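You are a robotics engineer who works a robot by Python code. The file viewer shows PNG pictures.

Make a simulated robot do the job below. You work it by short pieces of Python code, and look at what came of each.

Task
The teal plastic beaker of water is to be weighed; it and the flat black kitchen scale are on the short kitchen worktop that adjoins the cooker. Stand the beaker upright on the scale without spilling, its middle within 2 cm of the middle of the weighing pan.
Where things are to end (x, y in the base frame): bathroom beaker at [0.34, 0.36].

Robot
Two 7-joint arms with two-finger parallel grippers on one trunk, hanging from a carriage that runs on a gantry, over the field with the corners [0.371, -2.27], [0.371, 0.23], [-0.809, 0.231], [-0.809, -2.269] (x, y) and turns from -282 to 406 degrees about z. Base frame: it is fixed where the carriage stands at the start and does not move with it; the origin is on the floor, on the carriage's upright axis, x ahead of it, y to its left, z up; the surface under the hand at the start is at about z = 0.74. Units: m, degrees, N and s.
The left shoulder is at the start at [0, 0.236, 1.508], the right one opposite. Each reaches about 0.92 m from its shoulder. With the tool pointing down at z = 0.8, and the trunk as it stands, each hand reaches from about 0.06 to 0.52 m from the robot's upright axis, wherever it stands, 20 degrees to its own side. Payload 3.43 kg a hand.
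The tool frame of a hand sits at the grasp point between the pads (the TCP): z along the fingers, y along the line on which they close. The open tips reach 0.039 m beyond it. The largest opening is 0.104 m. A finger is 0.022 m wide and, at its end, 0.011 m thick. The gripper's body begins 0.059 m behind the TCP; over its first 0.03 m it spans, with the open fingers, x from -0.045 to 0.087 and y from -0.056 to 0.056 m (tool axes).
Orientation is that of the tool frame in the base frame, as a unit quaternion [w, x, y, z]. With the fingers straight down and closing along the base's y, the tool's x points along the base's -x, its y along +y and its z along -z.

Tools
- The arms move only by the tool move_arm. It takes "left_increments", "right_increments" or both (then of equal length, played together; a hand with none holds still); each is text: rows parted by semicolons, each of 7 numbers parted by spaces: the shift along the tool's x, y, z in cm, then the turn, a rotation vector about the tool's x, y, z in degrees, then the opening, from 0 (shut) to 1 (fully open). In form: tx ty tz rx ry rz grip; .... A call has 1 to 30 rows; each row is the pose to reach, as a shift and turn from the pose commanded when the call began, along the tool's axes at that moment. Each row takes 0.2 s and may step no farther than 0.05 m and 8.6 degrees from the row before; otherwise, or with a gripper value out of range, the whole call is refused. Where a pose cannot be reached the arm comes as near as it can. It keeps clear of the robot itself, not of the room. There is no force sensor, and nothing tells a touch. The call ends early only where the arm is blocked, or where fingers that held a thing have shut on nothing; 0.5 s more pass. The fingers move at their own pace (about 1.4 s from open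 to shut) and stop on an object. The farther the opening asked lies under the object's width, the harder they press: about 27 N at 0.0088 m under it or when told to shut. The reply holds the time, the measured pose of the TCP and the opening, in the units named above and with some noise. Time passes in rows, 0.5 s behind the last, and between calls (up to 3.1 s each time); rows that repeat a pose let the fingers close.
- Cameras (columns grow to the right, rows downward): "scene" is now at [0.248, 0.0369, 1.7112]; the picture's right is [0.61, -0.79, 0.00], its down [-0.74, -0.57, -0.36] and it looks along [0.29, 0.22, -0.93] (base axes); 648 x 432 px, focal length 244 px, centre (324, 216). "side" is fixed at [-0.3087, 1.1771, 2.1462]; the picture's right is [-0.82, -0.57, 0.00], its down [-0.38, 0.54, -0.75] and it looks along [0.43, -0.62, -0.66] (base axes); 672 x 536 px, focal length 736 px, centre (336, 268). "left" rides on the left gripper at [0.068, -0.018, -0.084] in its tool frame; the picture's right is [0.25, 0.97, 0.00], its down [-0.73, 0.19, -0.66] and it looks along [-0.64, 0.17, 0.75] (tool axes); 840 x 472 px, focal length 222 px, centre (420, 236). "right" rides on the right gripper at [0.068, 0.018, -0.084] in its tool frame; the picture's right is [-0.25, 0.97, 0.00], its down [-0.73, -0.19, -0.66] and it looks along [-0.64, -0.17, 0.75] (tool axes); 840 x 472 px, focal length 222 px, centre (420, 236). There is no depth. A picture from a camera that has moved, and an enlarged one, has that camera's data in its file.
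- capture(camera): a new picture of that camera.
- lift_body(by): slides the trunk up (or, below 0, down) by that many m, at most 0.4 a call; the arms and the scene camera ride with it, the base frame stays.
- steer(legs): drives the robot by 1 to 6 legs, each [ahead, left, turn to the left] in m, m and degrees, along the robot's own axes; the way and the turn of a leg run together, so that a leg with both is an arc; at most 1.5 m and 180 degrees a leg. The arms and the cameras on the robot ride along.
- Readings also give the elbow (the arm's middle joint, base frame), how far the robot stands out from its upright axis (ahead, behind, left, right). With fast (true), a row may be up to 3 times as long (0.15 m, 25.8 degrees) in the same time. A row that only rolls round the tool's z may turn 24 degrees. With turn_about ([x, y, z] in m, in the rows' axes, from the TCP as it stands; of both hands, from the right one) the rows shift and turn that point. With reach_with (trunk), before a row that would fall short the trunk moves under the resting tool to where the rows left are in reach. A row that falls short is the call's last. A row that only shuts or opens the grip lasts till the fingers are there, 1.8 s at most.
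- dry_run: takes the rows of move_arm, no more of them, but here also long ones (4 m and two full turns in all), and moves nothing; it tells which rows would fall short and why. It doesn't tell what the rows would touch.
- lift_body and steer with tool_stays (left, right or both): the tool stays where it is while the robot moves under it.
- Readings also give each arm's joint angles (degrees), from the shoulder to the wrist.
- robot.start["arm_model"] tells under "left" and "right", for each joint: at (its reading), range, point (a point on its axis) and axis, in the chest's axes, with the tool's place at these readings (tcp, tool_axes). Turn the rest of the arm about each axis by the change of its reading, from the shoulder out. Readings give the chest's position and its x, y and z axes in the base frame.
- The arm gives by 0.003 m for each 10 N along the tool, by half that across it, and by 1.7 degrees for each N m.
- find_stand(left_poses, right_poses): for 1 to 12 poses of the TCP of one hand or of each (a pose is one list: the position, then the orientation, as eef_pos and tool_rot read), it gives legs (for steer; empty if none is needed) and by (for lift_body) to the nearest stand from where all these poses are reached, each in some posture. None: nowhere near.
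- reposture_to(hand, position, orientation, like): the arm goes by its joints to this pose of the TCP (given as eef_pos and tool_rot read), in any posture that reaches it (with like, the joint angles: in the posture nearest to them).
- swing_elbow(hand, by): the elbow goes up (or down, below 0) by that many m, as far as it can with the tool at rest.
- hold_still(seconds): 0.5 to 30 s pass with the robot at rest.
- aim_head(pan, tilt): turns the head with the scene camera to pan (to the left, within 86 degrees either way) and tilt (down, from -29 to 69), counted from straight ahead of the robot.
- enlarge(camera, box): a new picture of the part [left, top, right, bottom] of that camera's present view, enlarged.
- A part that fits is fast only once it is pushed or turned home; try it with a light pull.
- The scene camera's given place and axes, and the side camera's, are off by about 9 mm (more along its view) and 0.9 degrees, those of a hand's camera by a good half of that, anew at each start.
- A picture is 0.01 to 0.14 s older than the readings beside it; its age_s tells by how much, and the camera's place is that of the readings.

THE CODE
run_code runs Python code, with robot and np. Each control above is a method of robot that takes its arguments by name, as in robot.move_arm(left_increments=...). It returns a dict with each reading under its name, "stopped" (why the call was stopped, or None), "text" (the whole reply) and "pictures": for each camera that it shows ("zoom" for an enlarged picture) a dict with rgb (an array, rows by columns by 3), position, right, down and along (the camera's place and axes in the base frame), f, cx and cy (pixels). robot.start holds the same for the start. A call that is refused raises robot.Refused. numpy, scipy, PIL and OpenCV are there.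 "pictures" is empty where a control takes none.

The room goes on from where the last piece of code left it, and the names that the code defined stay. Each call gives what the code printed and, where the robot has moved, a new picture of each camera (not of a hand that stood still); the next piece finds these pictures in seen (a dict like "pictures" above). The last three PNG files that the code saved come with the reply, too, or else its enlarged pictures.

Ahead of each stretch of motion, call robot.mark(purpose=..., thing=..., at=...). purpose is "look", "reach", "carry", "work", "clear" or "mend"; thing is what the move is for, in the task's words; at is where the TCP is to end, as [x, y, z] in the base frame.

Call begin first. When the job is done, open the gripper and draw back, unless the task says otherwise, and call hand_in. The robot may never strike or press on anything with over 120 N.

Request:
begin()

```text
The code runs in /workdir/runs/start0.
clock: 0.0
left_eef_pos: [0.453, 0.5167, 1.1281]
left_tool_rot: [0.001, 0.0, 1.0, 0.0]
left_width: 0.104
left_joint angles: [31.7, 23.8, 2.4, 86.6, 119.5, 148.4, 87.8]
left_elbow: [0.1438, 0.3259, 1.2334]
right_eef_pos: [0.3849, -0.3843, 1.1694]
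right_tool_rot: [0.0, 0.0, 1.0, 0.0]
right_width: 0.1043
right_joint angles: [21.1, -26.1, 63.1, 78.5, 113.7, 155.2, 92.6]
right_elbow: [0.0518, -0.2567, 1.2581]
trunk travel left (down, up): [-0.521, 0.119]
robot x, y, heading: [0.0012, -0.0019, -0.1]
stands out: [0.506, 0.153, 0.582, 0.45]
chest position: [-0.0002, -0.0006, 1.5077]
chest axes: [[1.0, 0.0, 0.0], [0.0, 1.0, 0.0], [0.0, 0.0, 1.0]]
head pan, tilt: [37.5, 68.8]
at 0 s; pictures: scene, right, left, side
```

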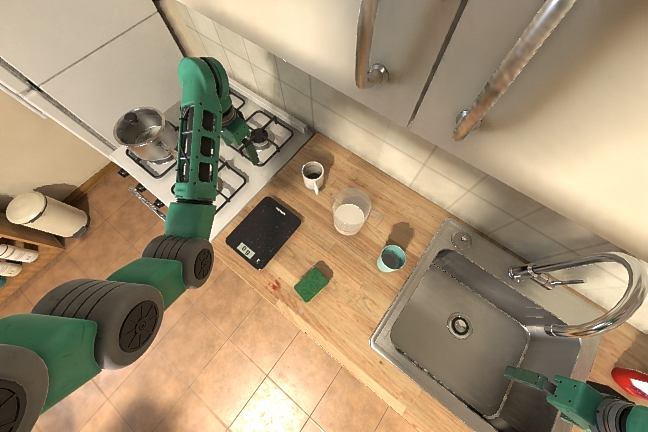

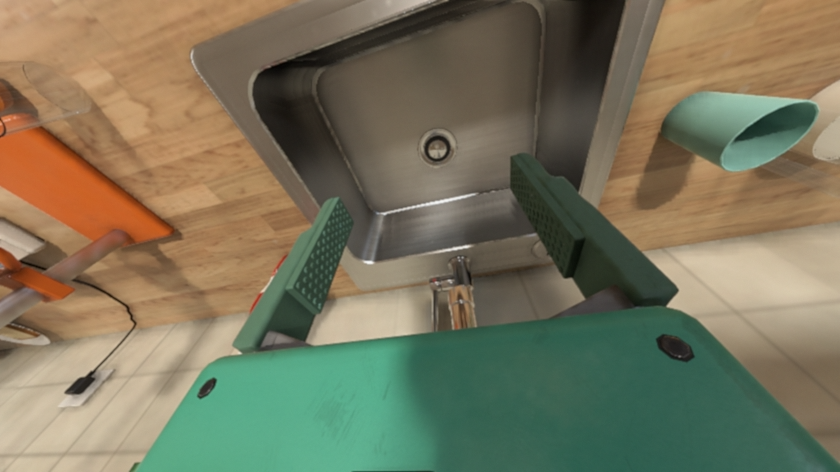

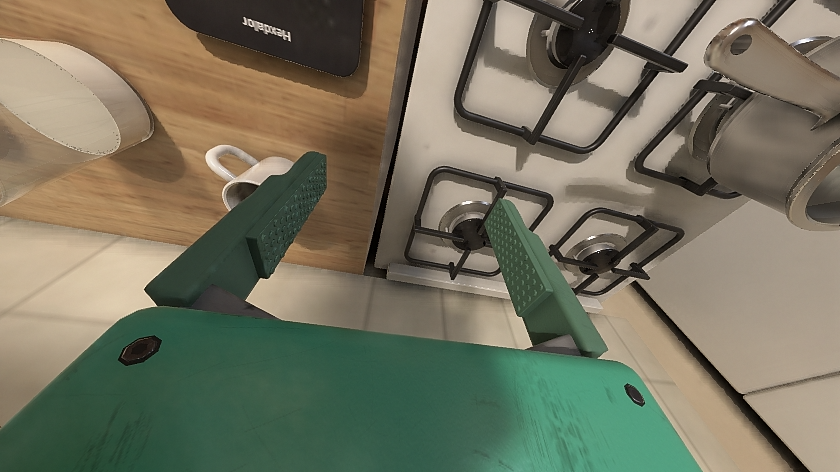

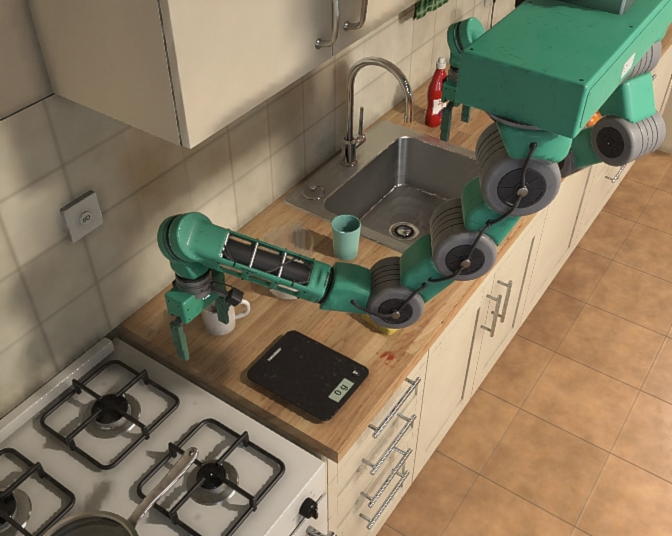

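```python
from PIL import Image
S=robot.start
print(S.keys())
print(S['arm_model'])
for k,p in S['pictures'].items(): print(k,{a:b for a,b in p.items() if a!='rgb'})
z1=robot.enlarge(camera='scene',box=[210,150,426,320])
z2=robot.enlarge(camera='side',box=[230,190,430,440])
z3=robot.enlarge(camera='right',box=[630,50,840,220])
for z in (z1,z2,z3):
    p=z['pictures']['zoom'];print({a:b for a,b in p.items() if a!='rgb'},p['rgb'].shape)
```

```text
dict_keys(['stopped', 'text', 'clock', 'left_eef_pos', 'left_tool_rot', 'left_width', 'left_joint angles', 'left_elbow', 'right_eef_pos', 'right_tool_rot', 'right_width', 'right_joint angles', 'right_elbow', 'trunk travel left (down, up)', 'robot x, y, heading', 'stands out', 'chest position', 'chest axes', 'head pan, tilt', 'pictures', 'arm_model'])
{'left': {'at': [31.74, 23.81, 2.44, 86.61, 119.51, 148.39, 87.77], 'range': [[-107.0, 107.0], [-66.0, 124.0], [-26.0, 95.0], [2.0, 147.0], [-164.0, 164.0], [-164.0, 164.0], [-172.0, 172.0]], 'point': [[0.0, 0.2359, 0.1028], [0.0, 0.2359, 0.0], [0.0555, 0.2702, -0.1479], [0.1449, 0.3256, -0.2764], [0.2518, 0.3916, -0.2641], [0.4525, 0.5158, -0.1647], [0.4525, 0.5158, -0.2347]], 'axis': [[0.0, 0.0, 1.0], [0.5261, -0.8504, 0.0], [0.5261, -0.8504, 0.0], [0.5261, -0.8504, 0.0], [-0.7837, -0.4848, -0.3884], [-0.8653, -0.0337, 0.5002], [0.0, 0.0001, 1.0]], 'slides': [False, False, False, False, False, False, False], 'tcp': [0.4525, 0.5158, -0.3792], 'tool_axes': [[-1.0, 0.0, 0.0], [0.0, 1.0, -0.0001], [0.0, -0.0001, -1.0]]}, 'right': {'at': [21.06, -26.08, 63.06, 78.54, 113.7, 155.24, 92.63], 'range': [[-107.0, 107.0], [-66.0, 124.0], [-26.0, 95.0], [2.0, 147.0], [-164.0, 164.0], [-164.0, 164.0], [-172.0, 172.0]], 'point': [[0.0, -0.2359, 0.1028], [0.0, -0.2359, 0.0], [-0.0663, -0.2104,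 -0.1452], [0.0524, -0.2561, -0.2518], [0.169, -0.301, -0.2338], [0.3846, -0.3841, -0.1234], [0.3846, -0.3841, -0.1934]], 'axis': [[0.0, 0.0, -1.0], [-0.3594, -0.9332, 0.0], [-0.3594, -0.9332, 0.0], [-0.3594, -0.9332, 0.0], [0.8421, -0.3244, 0.4308], [0.8651, 0.0398, -0.5], [0.0002, 0.0, -1.0]], 'slides': [False, False, False, False, False, False, False], 'tcp': [0.3847, -0.384, -0.3379], 'tool_axes': [[-1.0, 0.0, -0.0001], [0.0, 1.0, 0.0], [0.0002, 0.0, -1.0]]}}
scene {'position': array([0.248 , 0.0369, 1.7112]), 'right': array([ 0.6091, -0.7931,  0.    ]), 'down': array([-0.7392, -0.5677, -0.3624]), 'along': array([ 0.2874,  0.2207, -0.932 ]), 'f': 244.1, 'cx': 324.0, 'cy': 216.0, 'age_s': 0.049}
right {'position': array([ 0.3165, -0.3669,  1.2527]), 'right': array([ 0.2541,  0.9672, -0.001 ]), 'down': array([ 0.73  , -0.1911,  0.6561]), 'along': array([ 0.6344, -0.1675, -0.7547]), 'f': 221.5, 'cx': 420.0, 'cy': 236.0, 'age_s': 0.056}
left {'position': array([0.3857, 0.4995, 1.213 ]), 'right': array([-2.519e-01,  9.678e-01,  2.000e-04]), 'down': array([0.73  , 0.1898, 0.6566]), 'along': array([ 0.6355,  0.1655, -0.7542]), 'f': 221.5, 'cx': 420.0, 'cy': 236.0, 'age_s': 0.032}
side {'position': array([-0.3087,  1.1771,  2.1462]), 'right': array([-0.8187, -0.5742,  0.    ]), 'down': array([-0.3787,  0.5399, -0.7517]), 'along': array([ 0.4317, -0.6155, -0.6595]), 'f': 736.3, 'cx': 336.0, 'cy': 268.0, 'age_s': 0.1}
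{'position': array([0.248 , 0.0369, 1.7112]), 'right': array([ 0.6091, -0.7931,  0.    ]), 'down': array([-0.7392, -0.5677, -0.3624]), 'along': array([ 0.2874,  0.2207, -0.932 ]), 'f': 620.4, 'cx': 339.2, 'cy': 167.7, 'age_s': 0.049} (432, 648, 3)
{'position': array([-0.3087,  1.1771,  2.1462]), 'right': array([-0.8187, -0.5742,  0.    ]), 'down': array([-0.3787,  0.5399, -0.7517]), 'along': array([ 0.4317, -0.6155, -0.6595]), 'f': 1578.7, 'cx': 348.9, 'cy': 167.2, 'age_s': 0.1} (536, 672, 3)
{'position': array([ 0.3165, -0.3669,  1.2527]), 'right': array([ 0.2541,  0.9672, -0.001 ]), 'down': array([ 0.73  , -0.1911,  0.6561]), 'along': array([ 0.6344, -0.1675, -0.7547]), 'f': 614.9, 'cx': -326.1, 'cy': 516.4, 'age_s': 0.056} (472, 840, 3)
at 0 s; pictures: 002_zoom.png, 003_zoom.png, 004_zoom.png
```

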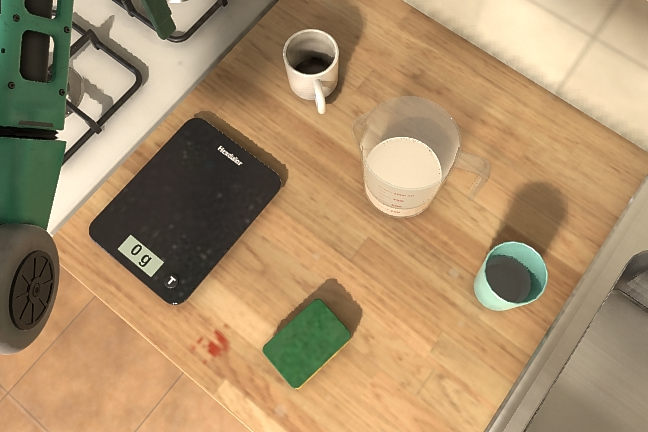

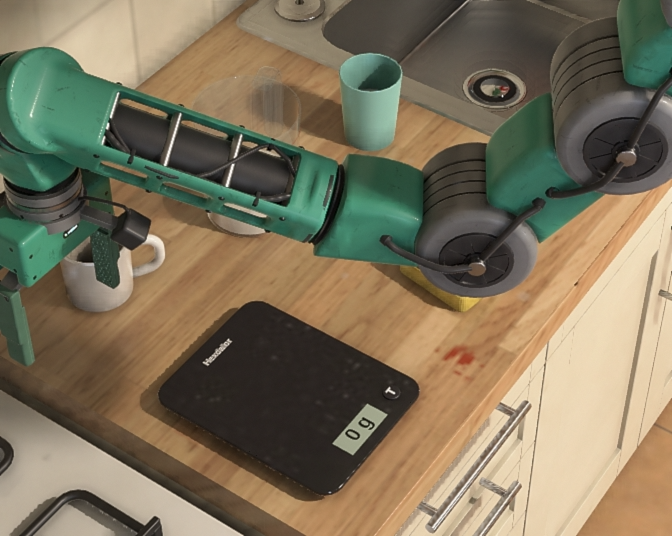

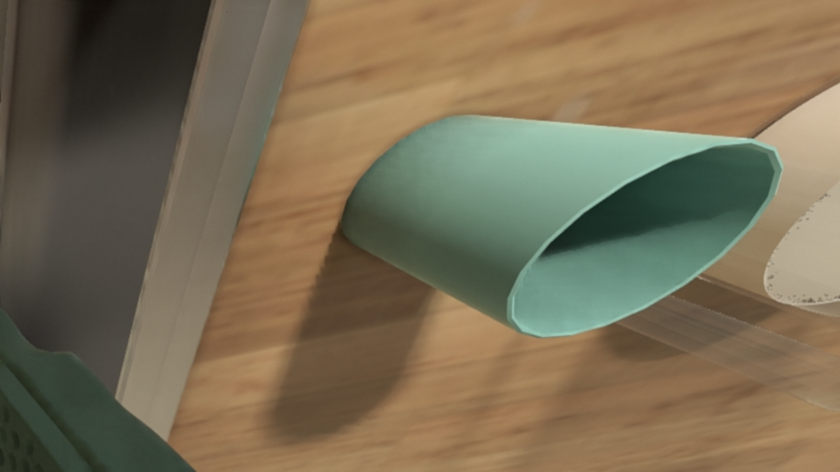

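```python
P1=z1['pictures']['zoom'];P2=z2['pictures']['zoom'];P3=z3['pictures']['zoom'];PL=S['pictures']['left']
def ray(p,u,v):
    d=np.array(p['along'])+np.array(p['right'])*(u-p['cx'])/p['f']+np.array(p['down'])*(v-p['cy'])/p['f']
    return np.array(p['position']),d/np.linalg.norm(d)
def onz(p,u,v,z):
    o,d=ray(p,u,v);return o+d*(z-o[2])/d[2]
def tri(*obs):
    A=np.zeros((3,3));b=np.zeros(3);rs=[ray(*o) for o in obs]
    for o,d in rs:
        M=np.eye(3)-np.outer(d,d);A+=M;b+=M@o
    x=np.linalg.solve(A,b)
    return x.round(4),[round(float(np.linalg.norm(np.cross(x-o,d))),4) for o,d in rs]
def proj(p,X):
    d=np.array(X)-p['position'];z=d@p['along']
    return np.stack([p['cx']+p['f']*(d@p['right'])/z,p['cy']+p['f']*(d@p['down'])/z],-1)
np.set_printoptions(suppress=True,precision=4)
print('rim',tri((P1,516,274),(P2,371,73)), tri((P1,516,274),(P2,371,73),(P3,640,240)))
print('logo',tri((P1,230,156),(P2,217,352)),tri((P1,230,156),(P2,217,352),(PL,266,29)))
print('T',tri((P1,172,281),(P2,391,392)))
print('disp',tri((P1,141,256),(P2,360,430)))
print('stain',tri((P1,215,346),(P2,460,357)))
za=robot.enlarge(camera='scene',box=[355,225,427,290])
zb=robot.enlarge(camera='side',box=[300,195,400,275])
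zc=robot.enlarge(camera='scene',box=[210,188,318,278])
```

```text
rim (array([ 0.4939, -0.0311,  1.0145]), [0.0117, 0.0117]) (array([ 0.49  , -0.0309,  1.0113]), [0.0078, 0.0162, 0.0096])
logo (array([0.4219, 0.3551, 0.9296]), [0.0104, 0.0104]) (array([0.4181, 0.3563, 0.9308]), [0.0083, 0.0129, 0.0061])
T (array([0.2463, 0.2983, 0.9337]), [0.0083, 0.0083])
disp (array([0.2458, 0.3533, 0.9296]), [0.0085, 0.0085])
stain (array([0.2204, 0.2064, 0.9192]), [0.0093, 0.0093])
at 0 s; pictures: 005_zoom.png, 006_zoom.png, 007_zoom.png
```

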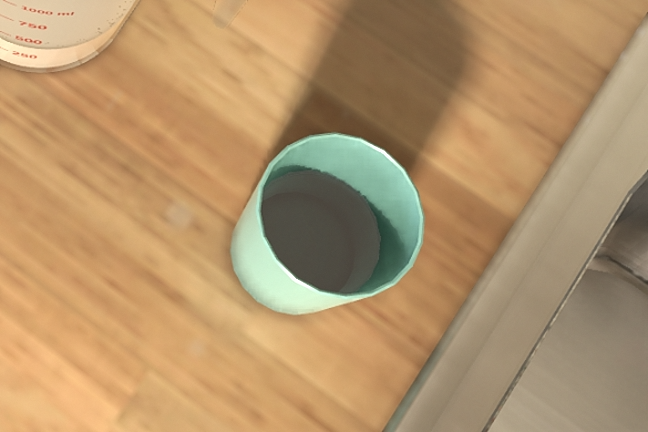

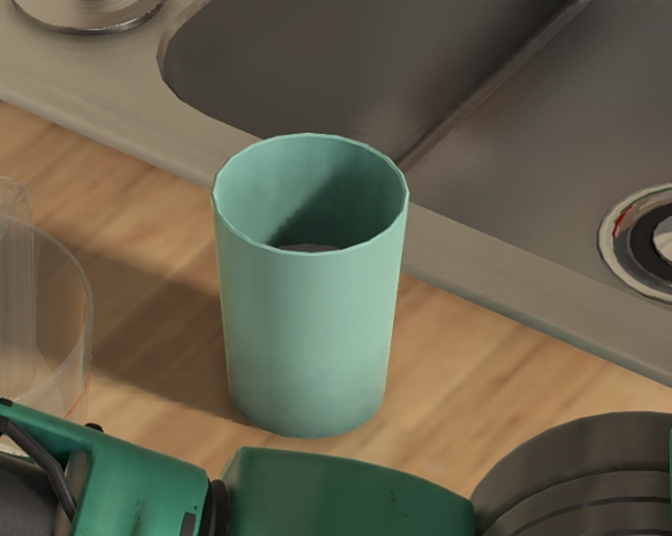

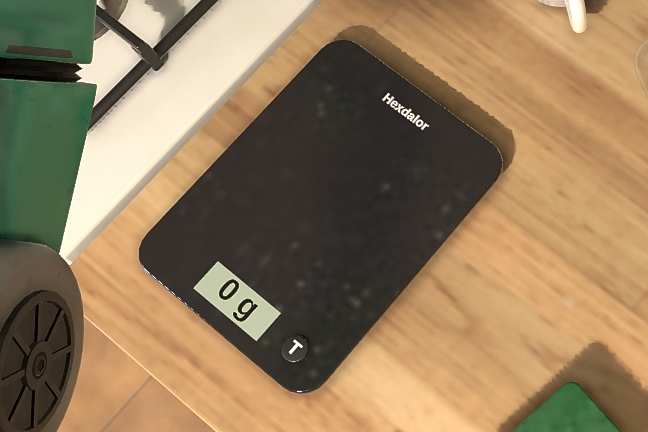

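```python
PA=za['pictures']['zoom'];PB=zb['pictures']['zoom'];PC=zc['pictures']['zoom']
PD=robot.enlarge(camera='scene',box=[290,155,400,245])['pictures']['zoom']
PE=robot.enlarge(camera='side',box=[150,200,340,370])['pictures']['zoom']
PF=robot.enlarge(camera='side',box=[235,320,385,435])['pictures']['zoom']
```

```text
at 0 s; pictures: 008_zoom.png, 009_zoom.png, 010_zoom.png
```

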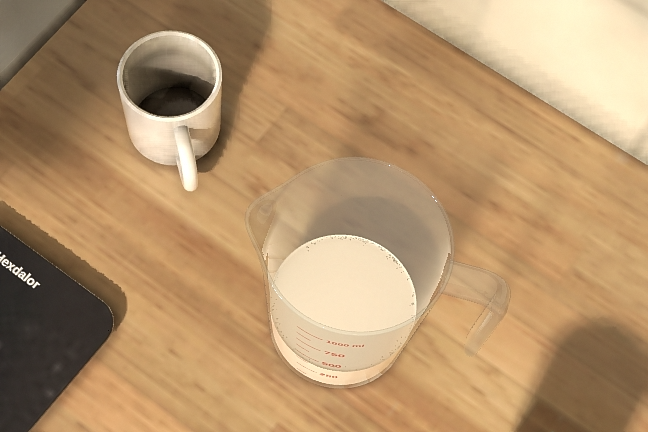

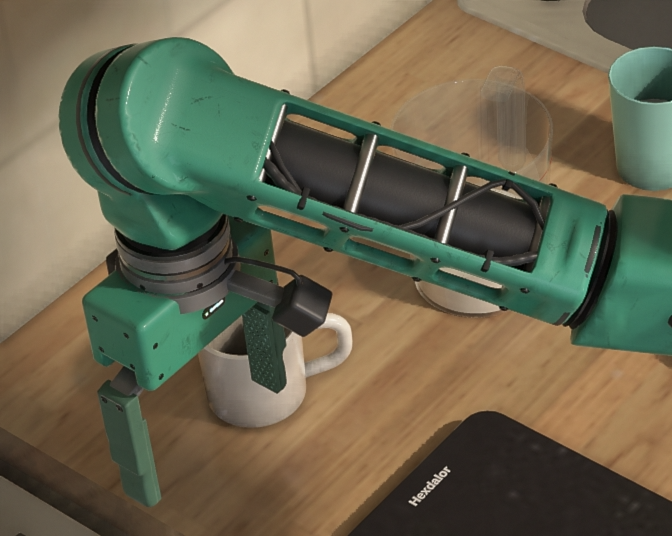

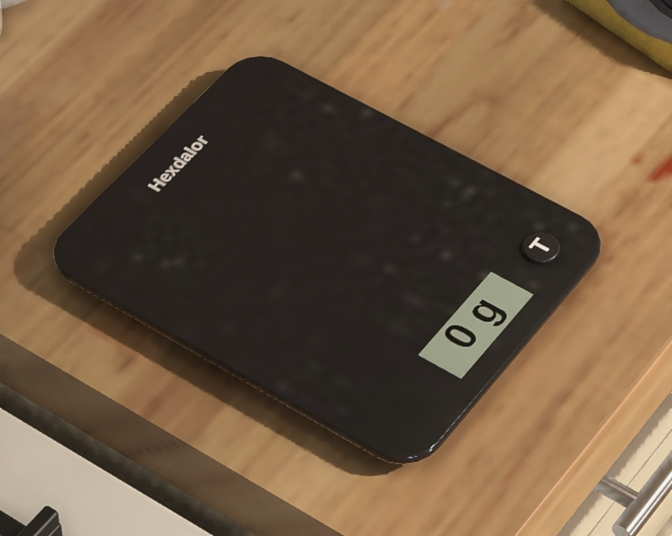

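```python
PG=robot.enlarge(camera='scene',box=[420,220,620,420])['pictures']['zoom']
PH=robot.enlarge(camera='side',box=[290,90,490,260])['pictures']['zoom']
PI=robot.enlarge(camera='right',box=[300,110,620,300])['pictures']['zoom']
```

```text
at 0 s; pictures: 011_zoom.png, 012_zoom.png, 013_zoom.png
```

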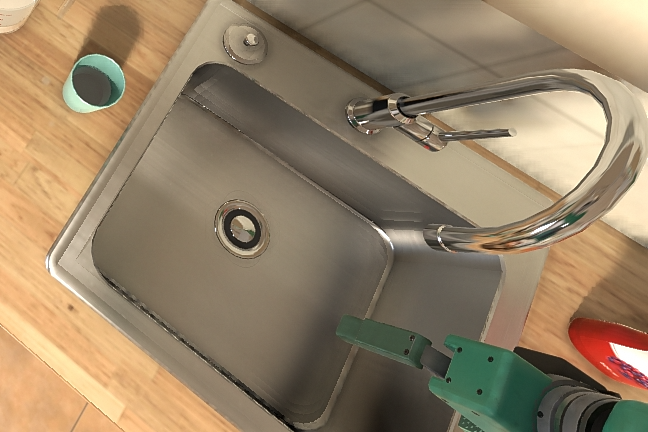

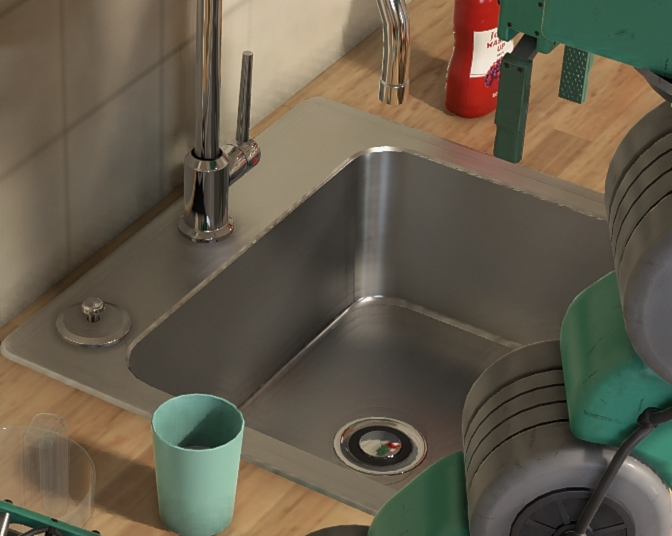

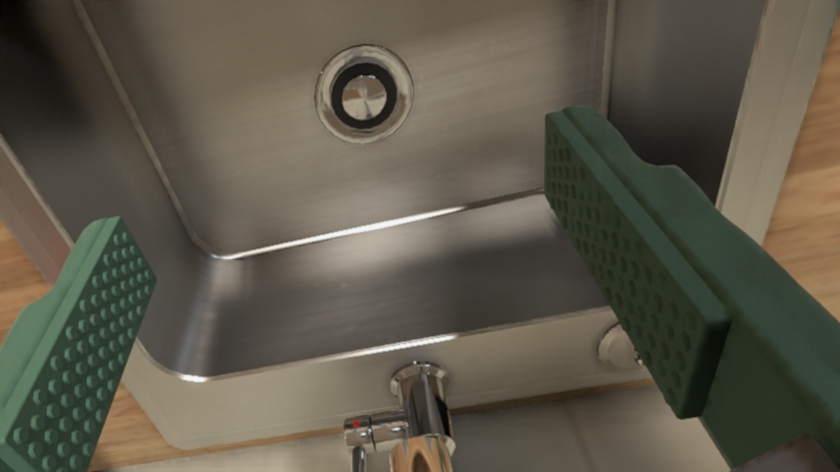

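```python
PJ=robot.enlarge(camera='scene',box=[205,95,335,205])['pictures']['zoom']
PK=robot.enlarge(camera='side',box=[30,310,300,530])['pictures']['zoom']
PM=robot.enlarge(camera='left',box=[160,0,680,292])['pictures']['zoom']
```

```text
at 0 s; pictures: 014_zoom.png, 015_zoom.png, 016_zoom.png
```

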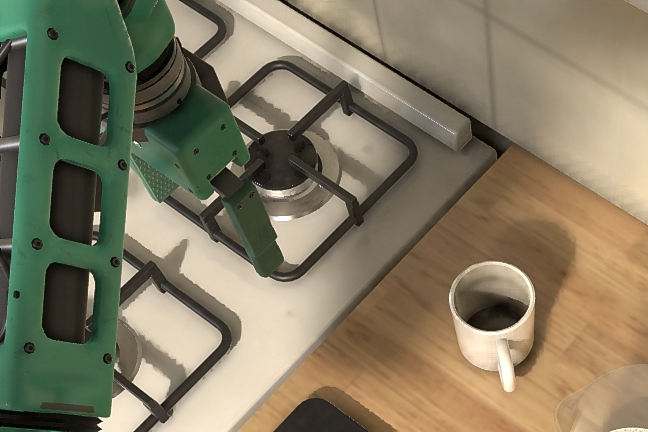

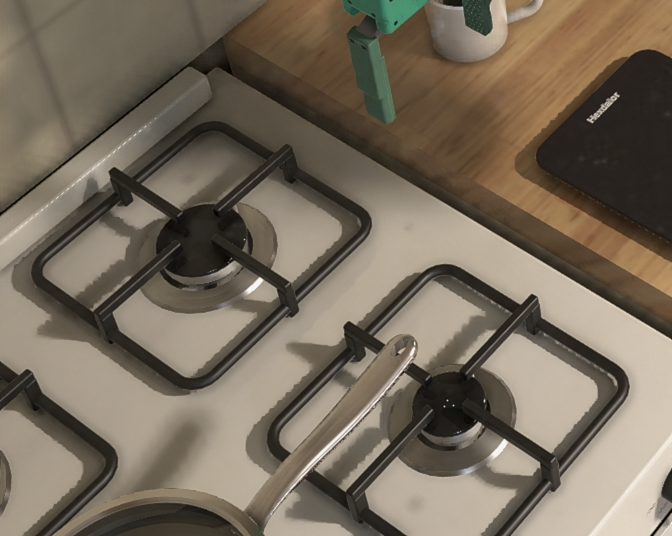

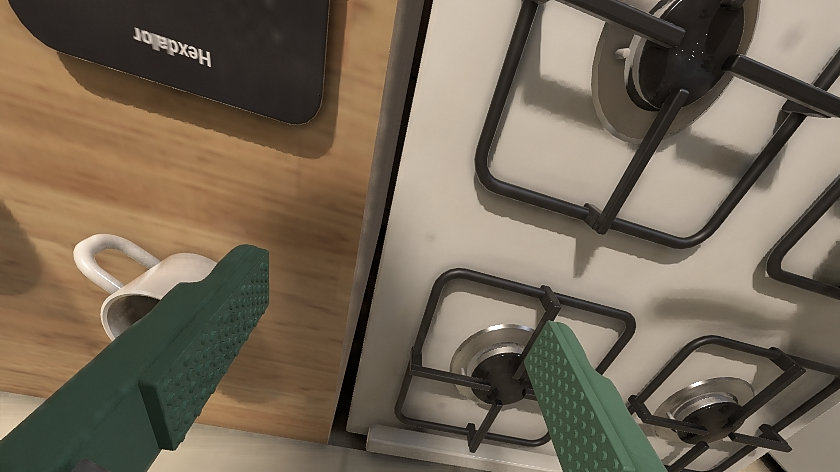

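```python
from scipy.optimize import least_squares
from scipy.spatial.transform import Rotation as Rot
PS=S['pictures']['scene'];PR=S['pictures']['right'];PSi=S['pictures']['side']
def camof(p):
    return min(S['pictures'],key=lambda k:np.linalg.norm(S['pictures'][k]['position']-p['position']))
names=['scene','side','left','right']
def corr(p,c):
    R=Rot.from_rotvec(c[3:]).as_matrix();q=dict(p)
    q['position']=p['position']+c[:3]
    for k in('right','down','along'):q[k]=R@p[k]
    return q
pts={
'logo':[(PC,406,112),(PF,178,163),(PM,172,46)],
'T':[(PC,295,348),(PF,540,245)],
'd1':[(PC,218,261.5),(PF,418.5,354)],
'd2':[(PC,280,314),(PF,492,272)],
'd3':[(PC,256,341),(PF,533,294)],
'd4':[(PC,193.5,288),(PF,461,378)],
'drain':[(PG,242,228),(PH,380,445),(PI,364,95)],
'rim':[(PA,341,213),(PB,310,194)],
'corner':[(PJ,513,145),(PK,224,37),(PM,329,444)],
'b1':[(PJ,277,158),(PK,201,237),(PM,503,380)],
'b2':[(PK,449,403),(PM,692,50)],
'g1':[(PJ,346,84),(PK,114,171),(PM,473,447)],
'g2':[(PJ,355,201),(PK,289,147),(PM,412,371)],
'g3':[(PJ,202,220),(PK,288,286),(PM,554,309)],
'g4':[(PJ,153,264),(PK,348,325),(PM,603,231)],
'plug':[(PG,252,39),(PH,93,303)],
'stain':[(P1,215,346),(P2,460,357)],
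'lever':[(PG,514,132),(PH,248,52)],
}
Lp=np.array(S['left_eef_pos']);Rp=np.array(S['right_eef_pos'])
known=[(PJ,270,271,Lp+[0,-0.057,-0.039]),(PE,148,501,Lp+[0,0.057,-0.039]),(PE,268,387,Lp+[0,-0.053,-0.039]),
(PG,340,326,Rp+[0,0.060,-0.039]),(PH,507,159,Rp+[0,0.060,-0.039]),(PH,571,100,Rp+[0,-0.053,-0.039]),
(PI,120,217,Rp+[-0.011,-0.052,-0.039]),(PI,156,280,Rp+[0.011,-0.052,-0.039]),(PI,546,115,Rp+[-0.011,0.052,-0.039]),(PI,545,192,Rp+[0.011,0.052,-0.039]),
(PM,269,251,Lp+[-0.011,-0.052,-0.039]),(PM,268,304,Lp+[0.011,-0.052,-0.039]),(PM,549,321,Lp+[-0.011,0.052,-0.039]),(PM,524,362,Lp+[0.011,0.052,-0.039])]
for p,u,v,X in known: print(camof(p),(u,v),proj(p,X))
X0=np.array([tri(*o)[0] for o in pts.values()])
def res(x):
    C=x[:24].reshape(4,6);X=x[24:].reshape(-1,3);r=[]
    for i,n in enumerate(names):
        s=1 if i<2 else .55
        r+=list(C[i,:3]/(0.007*s))+list(C[i,3:]/np.radians(.6*s))
    for Xi,o in zip(X,pts.values()):
        for p,u,v in o:
            r+=list((proj(corr(p,C[names.index(camof(p))]),Xi)-[u,v])/2.)
    for p,u,v,Xi in known:
        i=names.index(camof(p))
        r+=list((proj(corr(p,C[i]),Xi)-[u,v])/(4. if i<2 else 7))
    return np.array(r)
sol=least_squares(res,np.r_[np.zeros(24),X0.ravel()],loss='soft_l1')
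C=sol.x[:24].reshape(4,6)
for n,c in zip(names,C):print(n,c[:3],np.degrees(c[3:]))
for n,X in zip(pts,sol.x[24:].reshape(-1,3)):print(n,X)
print(np.round(sol.fun,1))
def K(p): return corr(p,C[names.index(camof(p))])
```

```text
scene (270, 271) [260.4454 257.6302]
side (148, 501) [162.4738 514.1009]
side (268, 387) [283.8392 406.1419]
scene (340, 326) [337.5942 322.3464]
side (507, 159) [526.489  181.4777]
side (571, 100) [590.4431 122.7783]
right (120, 217) [115.1024 214.6866]
right (156, 280) [153.6246 280.8476]
right (546, 115) [536.2272 111.7934]
right (545, 192) [536.7113 196.8663]
left (269, 251) [281.226  245.4034]
left (268, 304) [280.9157 301.0243]
left (549, 321) [554.2037 312.2235]
left (524, 362) [529.2508 355.6137]
scene [0.0014 0.0038 0.006 ] [ 0.3247  0.2456 -0.1631]
side [0.0043 0.0005 0.0007] [ 0.3543  0.4745 -0.6062]
left [-0.001   0.0022 -0.0031] [ 0.1429 -0.1599  0.3414]
right [-0.0003 -0.0015 -0.0012] [-0.0263 -0.3585 -0.0232]
logo [0.4127 0.362  0.928 ]
T [0.2372 0.307  0.931 ]
d1 [0.2489 0.3918 0.9283]
d2 [0.248  0.332  0.9284]
d3 [0.2246 0.3321 0.9286]
d4 [0.2249 0.392  0.9282]
drain [ 0.5047 -0.3765  0.7408]
rim [ 0.4874 -0.0282  1.0039]
corner [0.7783 0.4821 0.9059]
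b1 [0.6131 0.6613 0.9123]
b2 [0.3335 0.6621 0.9099]
g1 [0.7205 0.6605 0.9246]
g2 [0.6146 0.5546 0.9251]
g3 [0.5086 0.6606 0.9249]
g4 [0.4396 0.6617 0.9273]
plug [ 0.7056 -0.1876  0.9372]
stain [0.2109 0.2143 0.912 ]
lever [ 0.7145 -0.4496  1.0639]
[ 0.2  0.5  0.9  0.5  0.4 -0.3  0.6  0.1  0.1  0.6  0.8 -1.  -0.3  0.6
 -0.8  0.4 -0.5  1.  -0.1 -0.4 -0.3 -0.1 -1.1 -0.1 -0.3  0.   0.4  0.1
 -0.1  0.5 -0.   0.  -0.  -0.  -0.   0.1 -0.1 -0.  -0.   0.1 -0.  -0.
 -0.   0.1 -0.  -0.  -0.1  0.2 -0.1 -0.  -0.4  0.2  0.4  0.2  0.1  0.7
 -0.   0.1 -0.1 -0.   0.1 -0.5  0.1 -0.   0.  -0.5  0.8  0.3  0.4  0.1
  1.2  0.9  0.   0.   0.   0.  -0.2  0.6 -0.1  0.2 -0.4  1.1 -0.2  0.1
 -0.1  0.1 -0.2  0.1  0.9 -0.7 -0.1 -0.2  0.6 -1.4 -0.5 -0.  -0.2 -0.
 -0.4 -0.1  0.  -0.   0.   0.   0.1 -0.5  0.4  0.1  0.  -0.1  0.1  0.1
 -0.1 -0.8 -0.5 -1.  -0.3  0.3  0.7 -0.4 -0.2  0.  -0.3 -0.  -0.1 -0.5
  0.2  0.  -0.2 -0.8 -0.1  0.5  0.1 -0.4  0.3  0.  -0.1 -0.6 -0.1 -0.3]
at 0 s; pictures: none, as the robot has not moved
```

```python
from PIL import ImageDraw
# scale corners
for nm,p,cs in (('scene',PC,[(341,34),(509,154),(305,400),(132,256)]),('side',PF,[(45,263),(254,48),(610,235),(415,472)])):
    q=np.array([onz(K(p),u,v,0.928) for u,v in cs]);print(nm,q,q.mean(0))
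# beaker rim
rimobs=[(PA,[(333,133),(423,225),(345,295),(259,205),(390,155),(285,148),(395,280),(285,270)]),(PB,[(212,195),(409,195),(310,133),(310,255)]),(PE,[]),(P3,[(782,168),(745,139),(508,315),(545,336),(700,277),(600,196)])]
def rr(x):
    return [np.linalg.norm(onz(K(p),u,v,x[2])[:2]-x[:2])-x[3] for p,l in rimobs for u,v in l]
s=least_squares(rr,[.487,-.028,1.004,.036]);print('rim',s.x,s.fun)
rim=s.x
bobs=[(PA,[(231,255),(245,290),(290,314)]),(PB,[(305,438),(250,423),(365,420)]),(P3,[(341,225),(380,155),(430,123)])]
def rb(x):
    return [np.linalg.norm(onz(K(p),u,v,x[2])[:2]-x[:2])-x[3] for p,l in bobs for u,v in l]
s=least_squares(rb,[.487,-.028,.91,.03]);print('base',s.x,s.fun)
print('jug rim',tri((K(PD),360,246),(K(PE),472,135)),'handle',tri((K(PD),508,292),(K(PE),505,68)))
print([onz(K(PD),u,v,1.05) for u,v in[(360,157),(453,240),(360,334),(266,250),(247,212)]])
print('mug',onz(K(PD),170,77,1.0))
# cabinet corner
for x in (.42,.45,.48):
    o,d=ray(K(PSi),190,148);print('cab',o+d*(x-o[0])/d[0])
o,d=ray(K(PSi),52,92);print('cab wall',o+d*(.778-o[0])/d[0])
print('cab handle foot',tri((K(PS),378,75),(K(PSi),319,43)),tri((K(PS),466,120),(K(PSi),347,25)))
```

```text
scene [[0.4313 0.442  0.928 ]
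 [0.4331 0.2811 0.928 ]
 [0.2157 0.279  0.928 ]
 [0.2154 0.4426 0.928 ]] [0.3239 0.3612 0.928 ]
side [[0.4263 0.4477 0.928 ]
 [0.4292 0.279  0.928 ]
 [0.2144 0.2805 0.928 ]
 [0.2123 0.4468 0.928 ]] [0.3205 0.3635 0.928 ]
rim [ 0.4874 -0.0281  1.0044  0.0365] [-0.0004 -0.0006 -0.0005 -0.0005 -0.0008  0.0001 -0.0006  0.0004 -0.0001
  0.0005  0.0001 -0.0001 -0.0007 -0.0002  0.001  -0.0002  0.0017  0.0009]
base [ 0.4878 -0.0282  0.9099  0.0307] [-0.0002  0.0006  0.     -0.      0.0002 -0.0006 -0.0002  0.0005 -0.0002]
jug rim (array([0.5291, 0.1534, 1.0479]), [0.0005, 0.0005]) handle (array([0.5646, 0.0644, 1.0367]), [0.0003, 0.0003])
[array([0.5796, 0.1887, 1.05  ]), array([0.5669, 0.1096, 1.05  ]), array([0.4814, 0.1201, 1.05  ]), array([0.4914, 0.198 , 1.05  ]), array([0.505, 0.223, 1.05 ])]
mug [0.5754 0.3434 1.    ]
cab [0.42   0.5115 1.5336]
cab [0.45   0.4839 1.5082]
cab [0.48   0.4563 1.4828]
cab wall [0.778  0.4866 1.5067]
cab handle foot (array([0.4496, 0.1289, 1.548 ]), [0.0014, 0.0014]) (array([0.4483, 0.0374, 1.5497]), [0.0018, 0.0018])
at 0 s; pictures: none, as the robot has not moved
```

```python
for u,v in((722,320),(685,415),(546,115)):
    o,d=ray(K(PI),u,v);print('pad',o+d*(Rp[1]+.052-o[1])/d[1]-Rp)
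RT=np.diag([-1.,1,-1])
def bez(P,n=400):
    from math import comb
    P=np.array(P,float);t=np.linspace(0,1,n)[:,None];k=len(P)-1
    return sum(comb(k,i)*t**i*(1-t)**(k-i)*P[i] for i in range(k+1))
def timed(path,n,ramp=.35):
    s=np.r_[0,np.cumsum(np.linalg.norm(np.diff(path,axis=0),axis=1))]
    t=np.linspace(0,1,1001);v=np.sin(np.pi/2*np.clip(np.minimum(t,1-t)/ramp,0,1))**2
    c=np.cumsum(v);c=(c-c[0])/(c[-1]-c[0])*s[-1]
    q=np.interp(np.arange(1,n+1)/n,t,c)
    return np.stack([np.interp(q,s,path[:,i]) for i in range(3)],1)
def rows(W,start,g):
    g=np.broadcast_to(g,len(W))
    return '; '.join('%.3f %.3f %.3f 0 0 0 %.4f'%(*(RT.T@(w-start)*100),gi) for w,gi in zip(W,g))
cur=np.array([0.4527,0.5160,1.1283])
pre=np.array([0.4875,-0.028,1.085])
W1=timed(bez([cur,[0.42,0.30,1.135],[0.42,0.02,1.135],[0.4875,-0.028,1.135],pre]),19,.3)
print(W1,np.linalg.norm(np.diff(W1,axis=0),axis=1).max())
print(robot.dry_run(left_increments=rows(np.vstack([W1,[[.4875,-.028,.985],[.4875,-.028,1.06],[.37,.03,1.07],[.34,.2,1.07],[.338,.361,1.06],[.338,.361,1.0],[.338,.361,1.15]]]),cur,1))['text'])
```

```text
pad [-0.0125  0.052   0.032 ]
pad [0.009  0.052  0.0302]
pad [-0.0102  0.052  -0.0381]
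[[ 0.4525  0.5149  1.1283]
 [ 0.4515  0.5078  1.1286]
 [ 0.449   0.4903  1.1291]
 [ 0.4454  0.4614  1.1298]
 [ 0.4413  0.4232  1.1307]
 [ 0.4378  0.3806  1.1315]
 [ 0.4353  0.3375  1.1322]
 [ 0.4338  0.2944  1.1327]
 [ 0.4335  0.2512  1.133 ]
 [ 0.4345  0.2081  1.1331]
 [ 0.4369  0.165   1.1328]
 [ 0.441   0.1221  1.132 ]
 [ 0.4474  0.0794  1.1302]
 [ 0.4567  0.0379  1.1268]
 [ 0.4688  0.0022  1.12  ]
 [ 0.481  -0.0206  1.1076]
 [ 0.4868 -0.0274  1.093 ]
 [ 0.4875 -0.028   1.086 ]
 [ 0.4875 -0.028   1.085 ]] 0.04314803021486803
every row is in reach
at 0 s; pictures: scene, side
```

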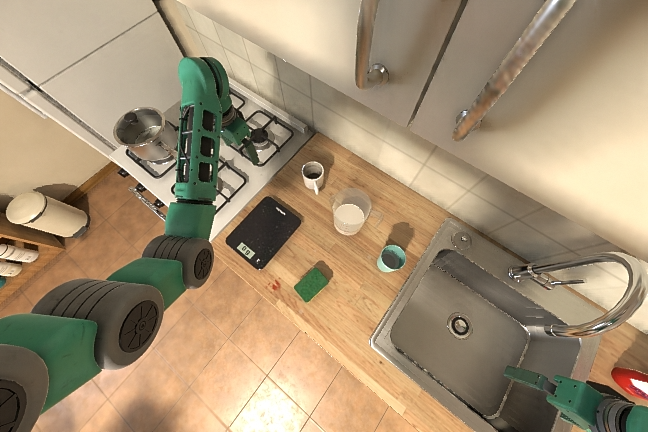

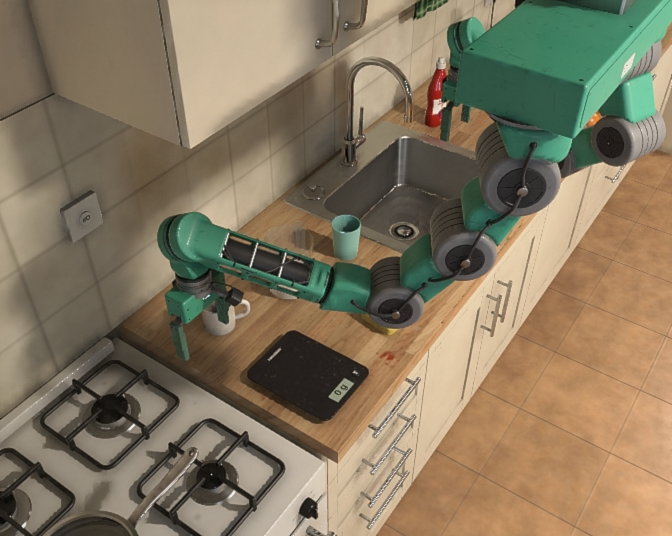

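```python
robot.mark(purpose='reach',thing='teal plastic beaker of water',at=[0.4875,-0.028,0.99])
r=robot.move_arm(left_increments=rows(W1,cur,1));cur=pre.copy()
print(r['text'])
```

```text
clock: 4.2
left_eef_pos: [0.4875, -0.0293, 1.0847]
left_tool_rot: [0.001, 0.0, 1.0, 0.0]
left_width: 0.104
left_joint angles: [-28.5, 29.0, -3.8, 80.1, 130.8, 133.3, 159.3]
left_elbow: [0.1603, 0.1494, 1.2358]
right_eef_pos: [0.3849, -0.3843, 1.1694]
right_tool_rot: [0.0, 0.0, 1.0, 0.0]
right_width: 0.1043
right_joint angles: [21.1, -26.1, 63.1, 78.5, 113.7, 155.2, 92.6]
right_elbow: [0.0518, -0.2567, 1.2581]
left joints allow a turn about the tool's z of: [340.0, -10.0]
trunk travel left (down, up): [-0.521, 0.119]
robot x, y, heading: [0.0012, -0.0019, -0.1]
stands out: [0.543, 0.153, 0.332, 0.45]
chest position: [-0.0002, -0.0006, 1.5077]
chest axes: [[1.0, 0.0, 0.0], [0.0, 1.0, 0.0], [0.0, 0.0, 1.0]]
head pan, tilt: [37.5, 68.8]
at 4 s; pictures: scene, left, side
```

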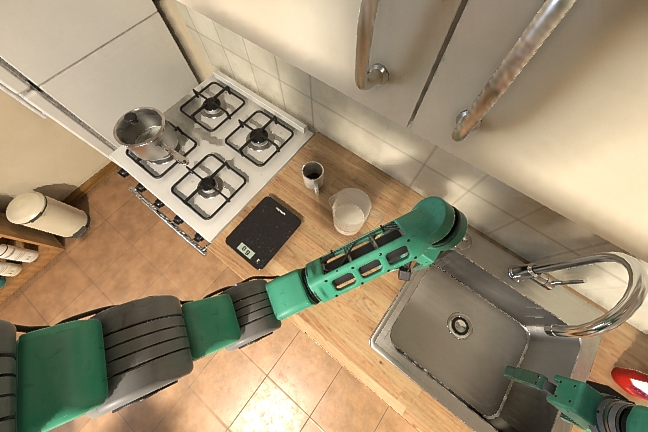

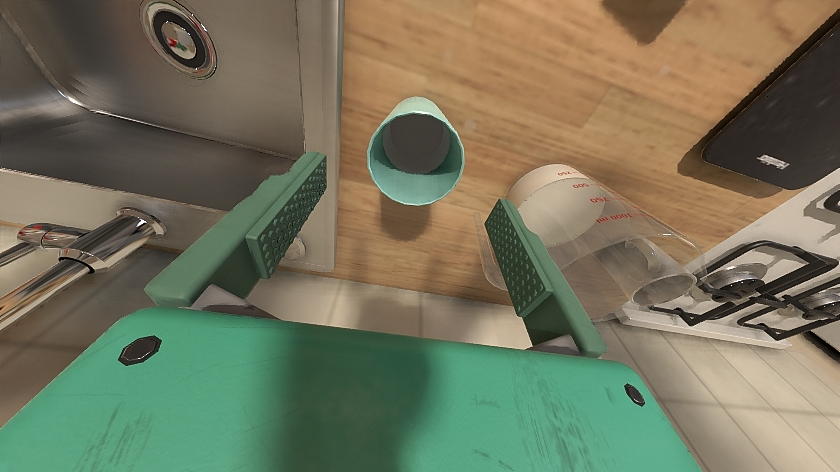

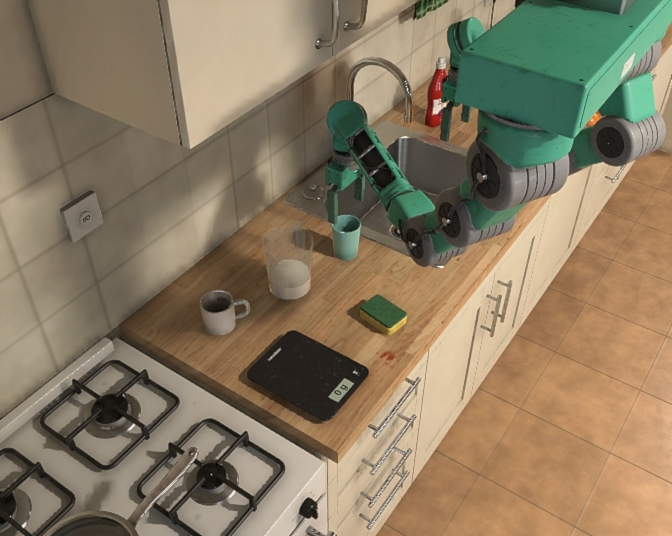

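```python
def circ(c,z,r):
    a=np.linspace(0,2*np.pi,36,endpoint=False);return np.stack([c[0]+r*np.cos(a),c[1]+r*np.sin(a),z+0*a],1)
def over(p,ci,sets,fn):
    im=Image.fromarray(np.array(p['rgb']).astype('uint8'));d=ImageDraw.Draw(im)
    for X,col in sets:
        for u,v in proj(corr(p,C[ci]),X): d.ellipse([u-1.5,v-1.5,u+1.5,v+1.5],fill=col)
    im.save(fn)
PN=robot.enlarge(camera='left',box=[290,80,550,226])['pictures']['zoom']
over(PN,2,[(circ(rim,rim[2],rim[3]),'red'),(circ(rim,.91,.0307),'blue')],'o.png')
print(tri((corr(seen['left'],C[2]),773,162),(K(PM),172,46)),tri((corr(seen['left'],C[2]),179,41),(K(PI),364,95)))
```

```text
(array([0.4136, 0.3619, 0.9274]), [0.0013, 0.0013]) (array([ 0.5057, -0.3769,  0.7415]), [0.0023, 0.0023])
at 4 s; pictures: o.png
```

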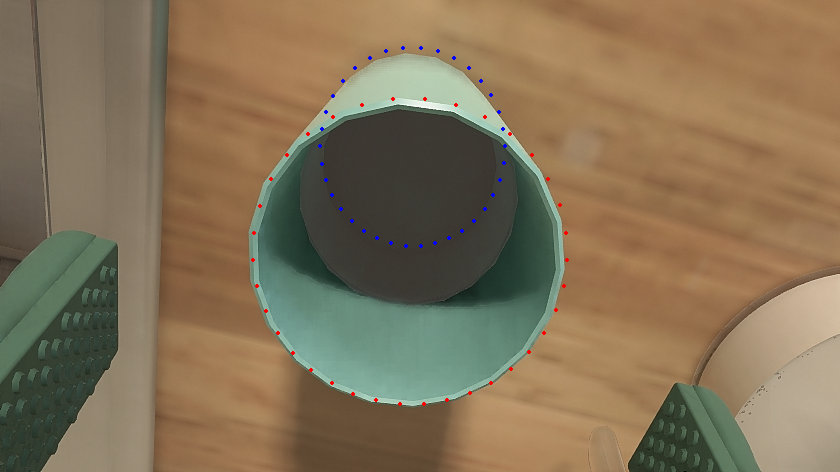

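```python
cur=np.array(r['left_eef_pos']);G=np.array([0.4878,-0.0285,0.988])
W=timed(bez([cur,G]),7,.45)
W=np.vstack([W,G,G]);g=[1]*7+[.74,.63]
r=robot.move_arm(left_increments=rows(W,cur,g));cur=G.copy()
print(r['text'])
robot.enlarge(camera='side',box=[280,170,410,275]);
```

```text
clock: 7.6
left_eef_pos: [0.4866, -0.0269, 0.9895]
left_tool_rot: [0.001, 0.0, 1.0, 0.0]
left_width: 0.0733
left_joint angles: [-28.3, 30.6, -9.1, 69.8, 143.7, 111.4, 172.1]
left_elbow: [0.1555, 0.1556, 1.2295]
right_eef_pos: [0.3849, -0.3843, 1.1694]
right_tool_rot: [0.0, 0.0, 1.0, 0.0]
right_width: 0.1043
right_joint angles: [21.1, -26.1, 63.1, 78.5, 113.7, 155.2, 92.6]
right_elbow: [0.0518, -0.2567, 1.2581]
left joints allow a turn about the tool's z of: [340.0, 0.0]
trunk travel left (down, up): [-0.521, 0.119]
robot x, y, heading: [0.0012, -0.0019, -0.1]
stands out: [0.537, 0.153, 0.332, 0.45]
chest position: [-0.0002, -0.0006, 1.5077]
chest axes: [[1.0, 0.0, 0.0], [0.0, 1.0, 0.0], [0.0, 0.0, 1.0]]
head pan, tilt: [37.5, 68.8]
at 8 s; pictures: scene, left, side, 023_zoom.png
```

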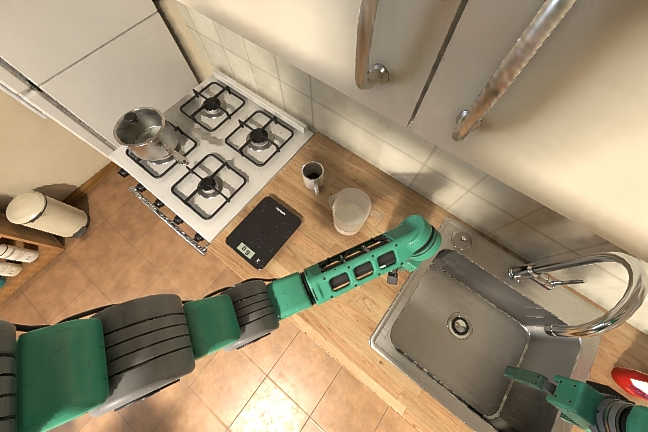

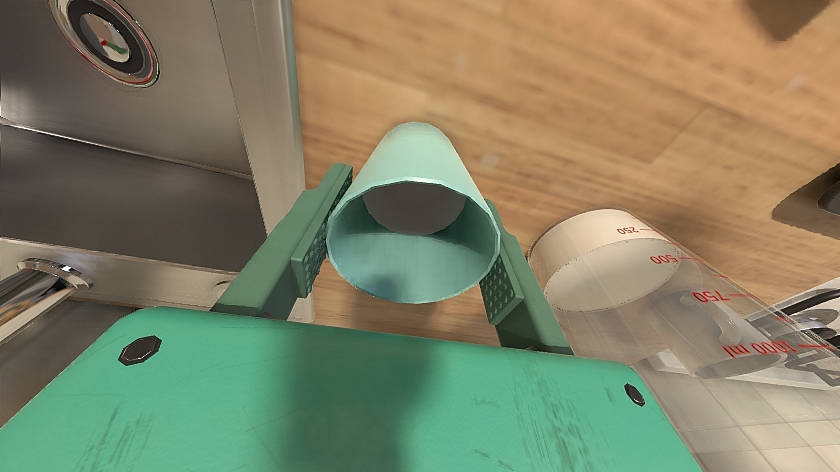

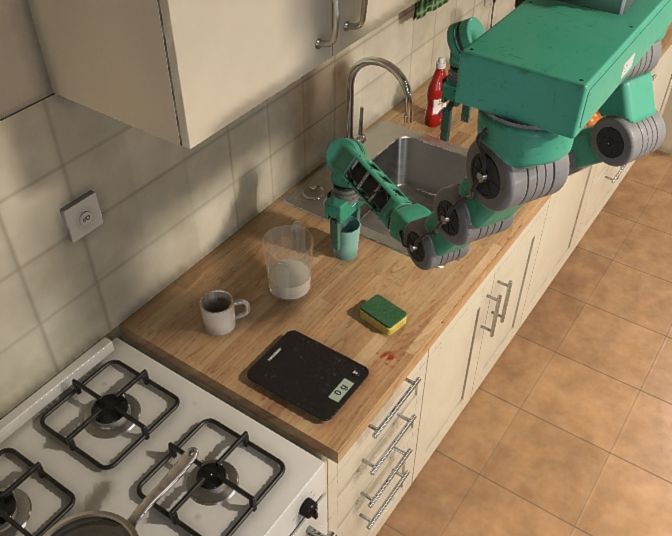

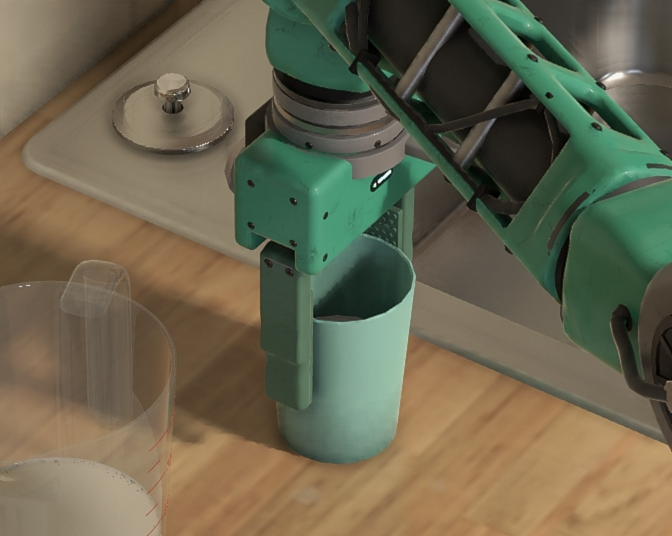

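```python
held0=seen['left'];tcp0=np.array(r['left_eef_pos'])
cur=np.array([0.4872,-0.0277,0.9888])
A=np.array([0.338,0.3615,1.030])
path=bez([cur,cur+[0,0,.10],[0.40,-0.03,1.075],[0.31,0.08,1.065],[0.338,0.33,1.07],[0.338,0.3615,1.08],A])
W=timed(path,24,.35)
print('jug gap',(np.linalg.norm(path[:,:2]-[.529,.153],axis=1)).min()-.06);print(W)
txt=rows(W,cur,.63)
d=robot.dry_run(left_increments=txt)['text'];print(d)
if 'every row is in reach' in d:
    robot.mark(purpose='carry',thing='teal plastic beaker of water',at=[0.338,0.3615,1.007])
    r=robot.move_arm(left_increments=txt);cur=A.copy();print(r['text'])
    PO=robot.enlarge(camera='side',box=[215,260,415,430])['pictures']['zoom']
```

```text
jug gap 0.10716826874708624
[[ 0.4872 -0.0277  0.9892]
 [ 0.4872 -0.0277  0.9918]
 [ 0.4868 -0.0277  0.9986]
 [ 0.4851 -0.0276  1.0107]
 [ 0.4793 -0.0267  1.028 ]
 [ 0.4649 -0.0221  1.0465]
 [ 0.4429 -0.0093  1.0595]
 [ 0.4201  0.0118  1.0661]
 [ 0.4005  0.0378  1.0689]
 [ 0.3845  0.0664  1.0701]
 [ 0.3716  0.0965  1.0705]
 [ 0.3613  0.1276  1.0704]
 [ 0.3532  0.1593  1.0702]
 [ 0.3469  0.1915  1.0699]
 [ 0.3423  0.224   1.0693]
 [ 0.3391  0.2566  1.0684]
 [ 0.3374  0.2882  1.0669]
 [ 0.3369  0.3168  1.0642]
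 [ 0.3372  0.3402  1.0594]
 [ 0.3378  0.3557  1.0503]
 [ 0.338   0.3608  1.0395]
 [ 0.338   0.3614  1.0329]
 [ 0.338   0.3615  1.0304]
 [ 0.338   0.3615  1.03  ]]
every row is in reach
clock: 12.6
left_eef_pos: [0.3382, 0.3634, 1.0303]
left_tool_rot: [0.001, 0.0, 1.0, 0.0]
left_width: 0.0733
left_joint angles: [20.5, -10.6, 3.6, 111.9, 131.2, 132.6, 110.7]
left_elbow: [-0.0107, 0.2318, 1.1868]
right_eef_pos: [0.3848, -0.3844, 1.1694]
right_tool_rot: [0.0, 0.0, 1.0, 0.0]
right_width: 0.1043
right_joint angles: [21.1, -26.1, 63.1, 78.5, 113.7, 155.2, 92.6]
right_elbow: [0.0518, -0.2567, 1.2581]
left joints allow a turn about the tool's z of: [280.0, -60.0]
trunk travel left (down, up): [-0.521, 0.119]
robot x, y, heading: [0.0012, -0.0019, -0.1]
stands out: [0.434, 0.153, 0.421, 0.45]
chest position: [-0.0002, -0.0007, 1.5076]
chest axes: [[1.0, 0.0, -0.0001], [0.0, 1.0, -0.0001], [0.0001, 0.0001, 1.0]]
head pan, tilt: [37.5, 68.8]
at 13 s; pictures: scene, left, side, 027_zoom.png
```

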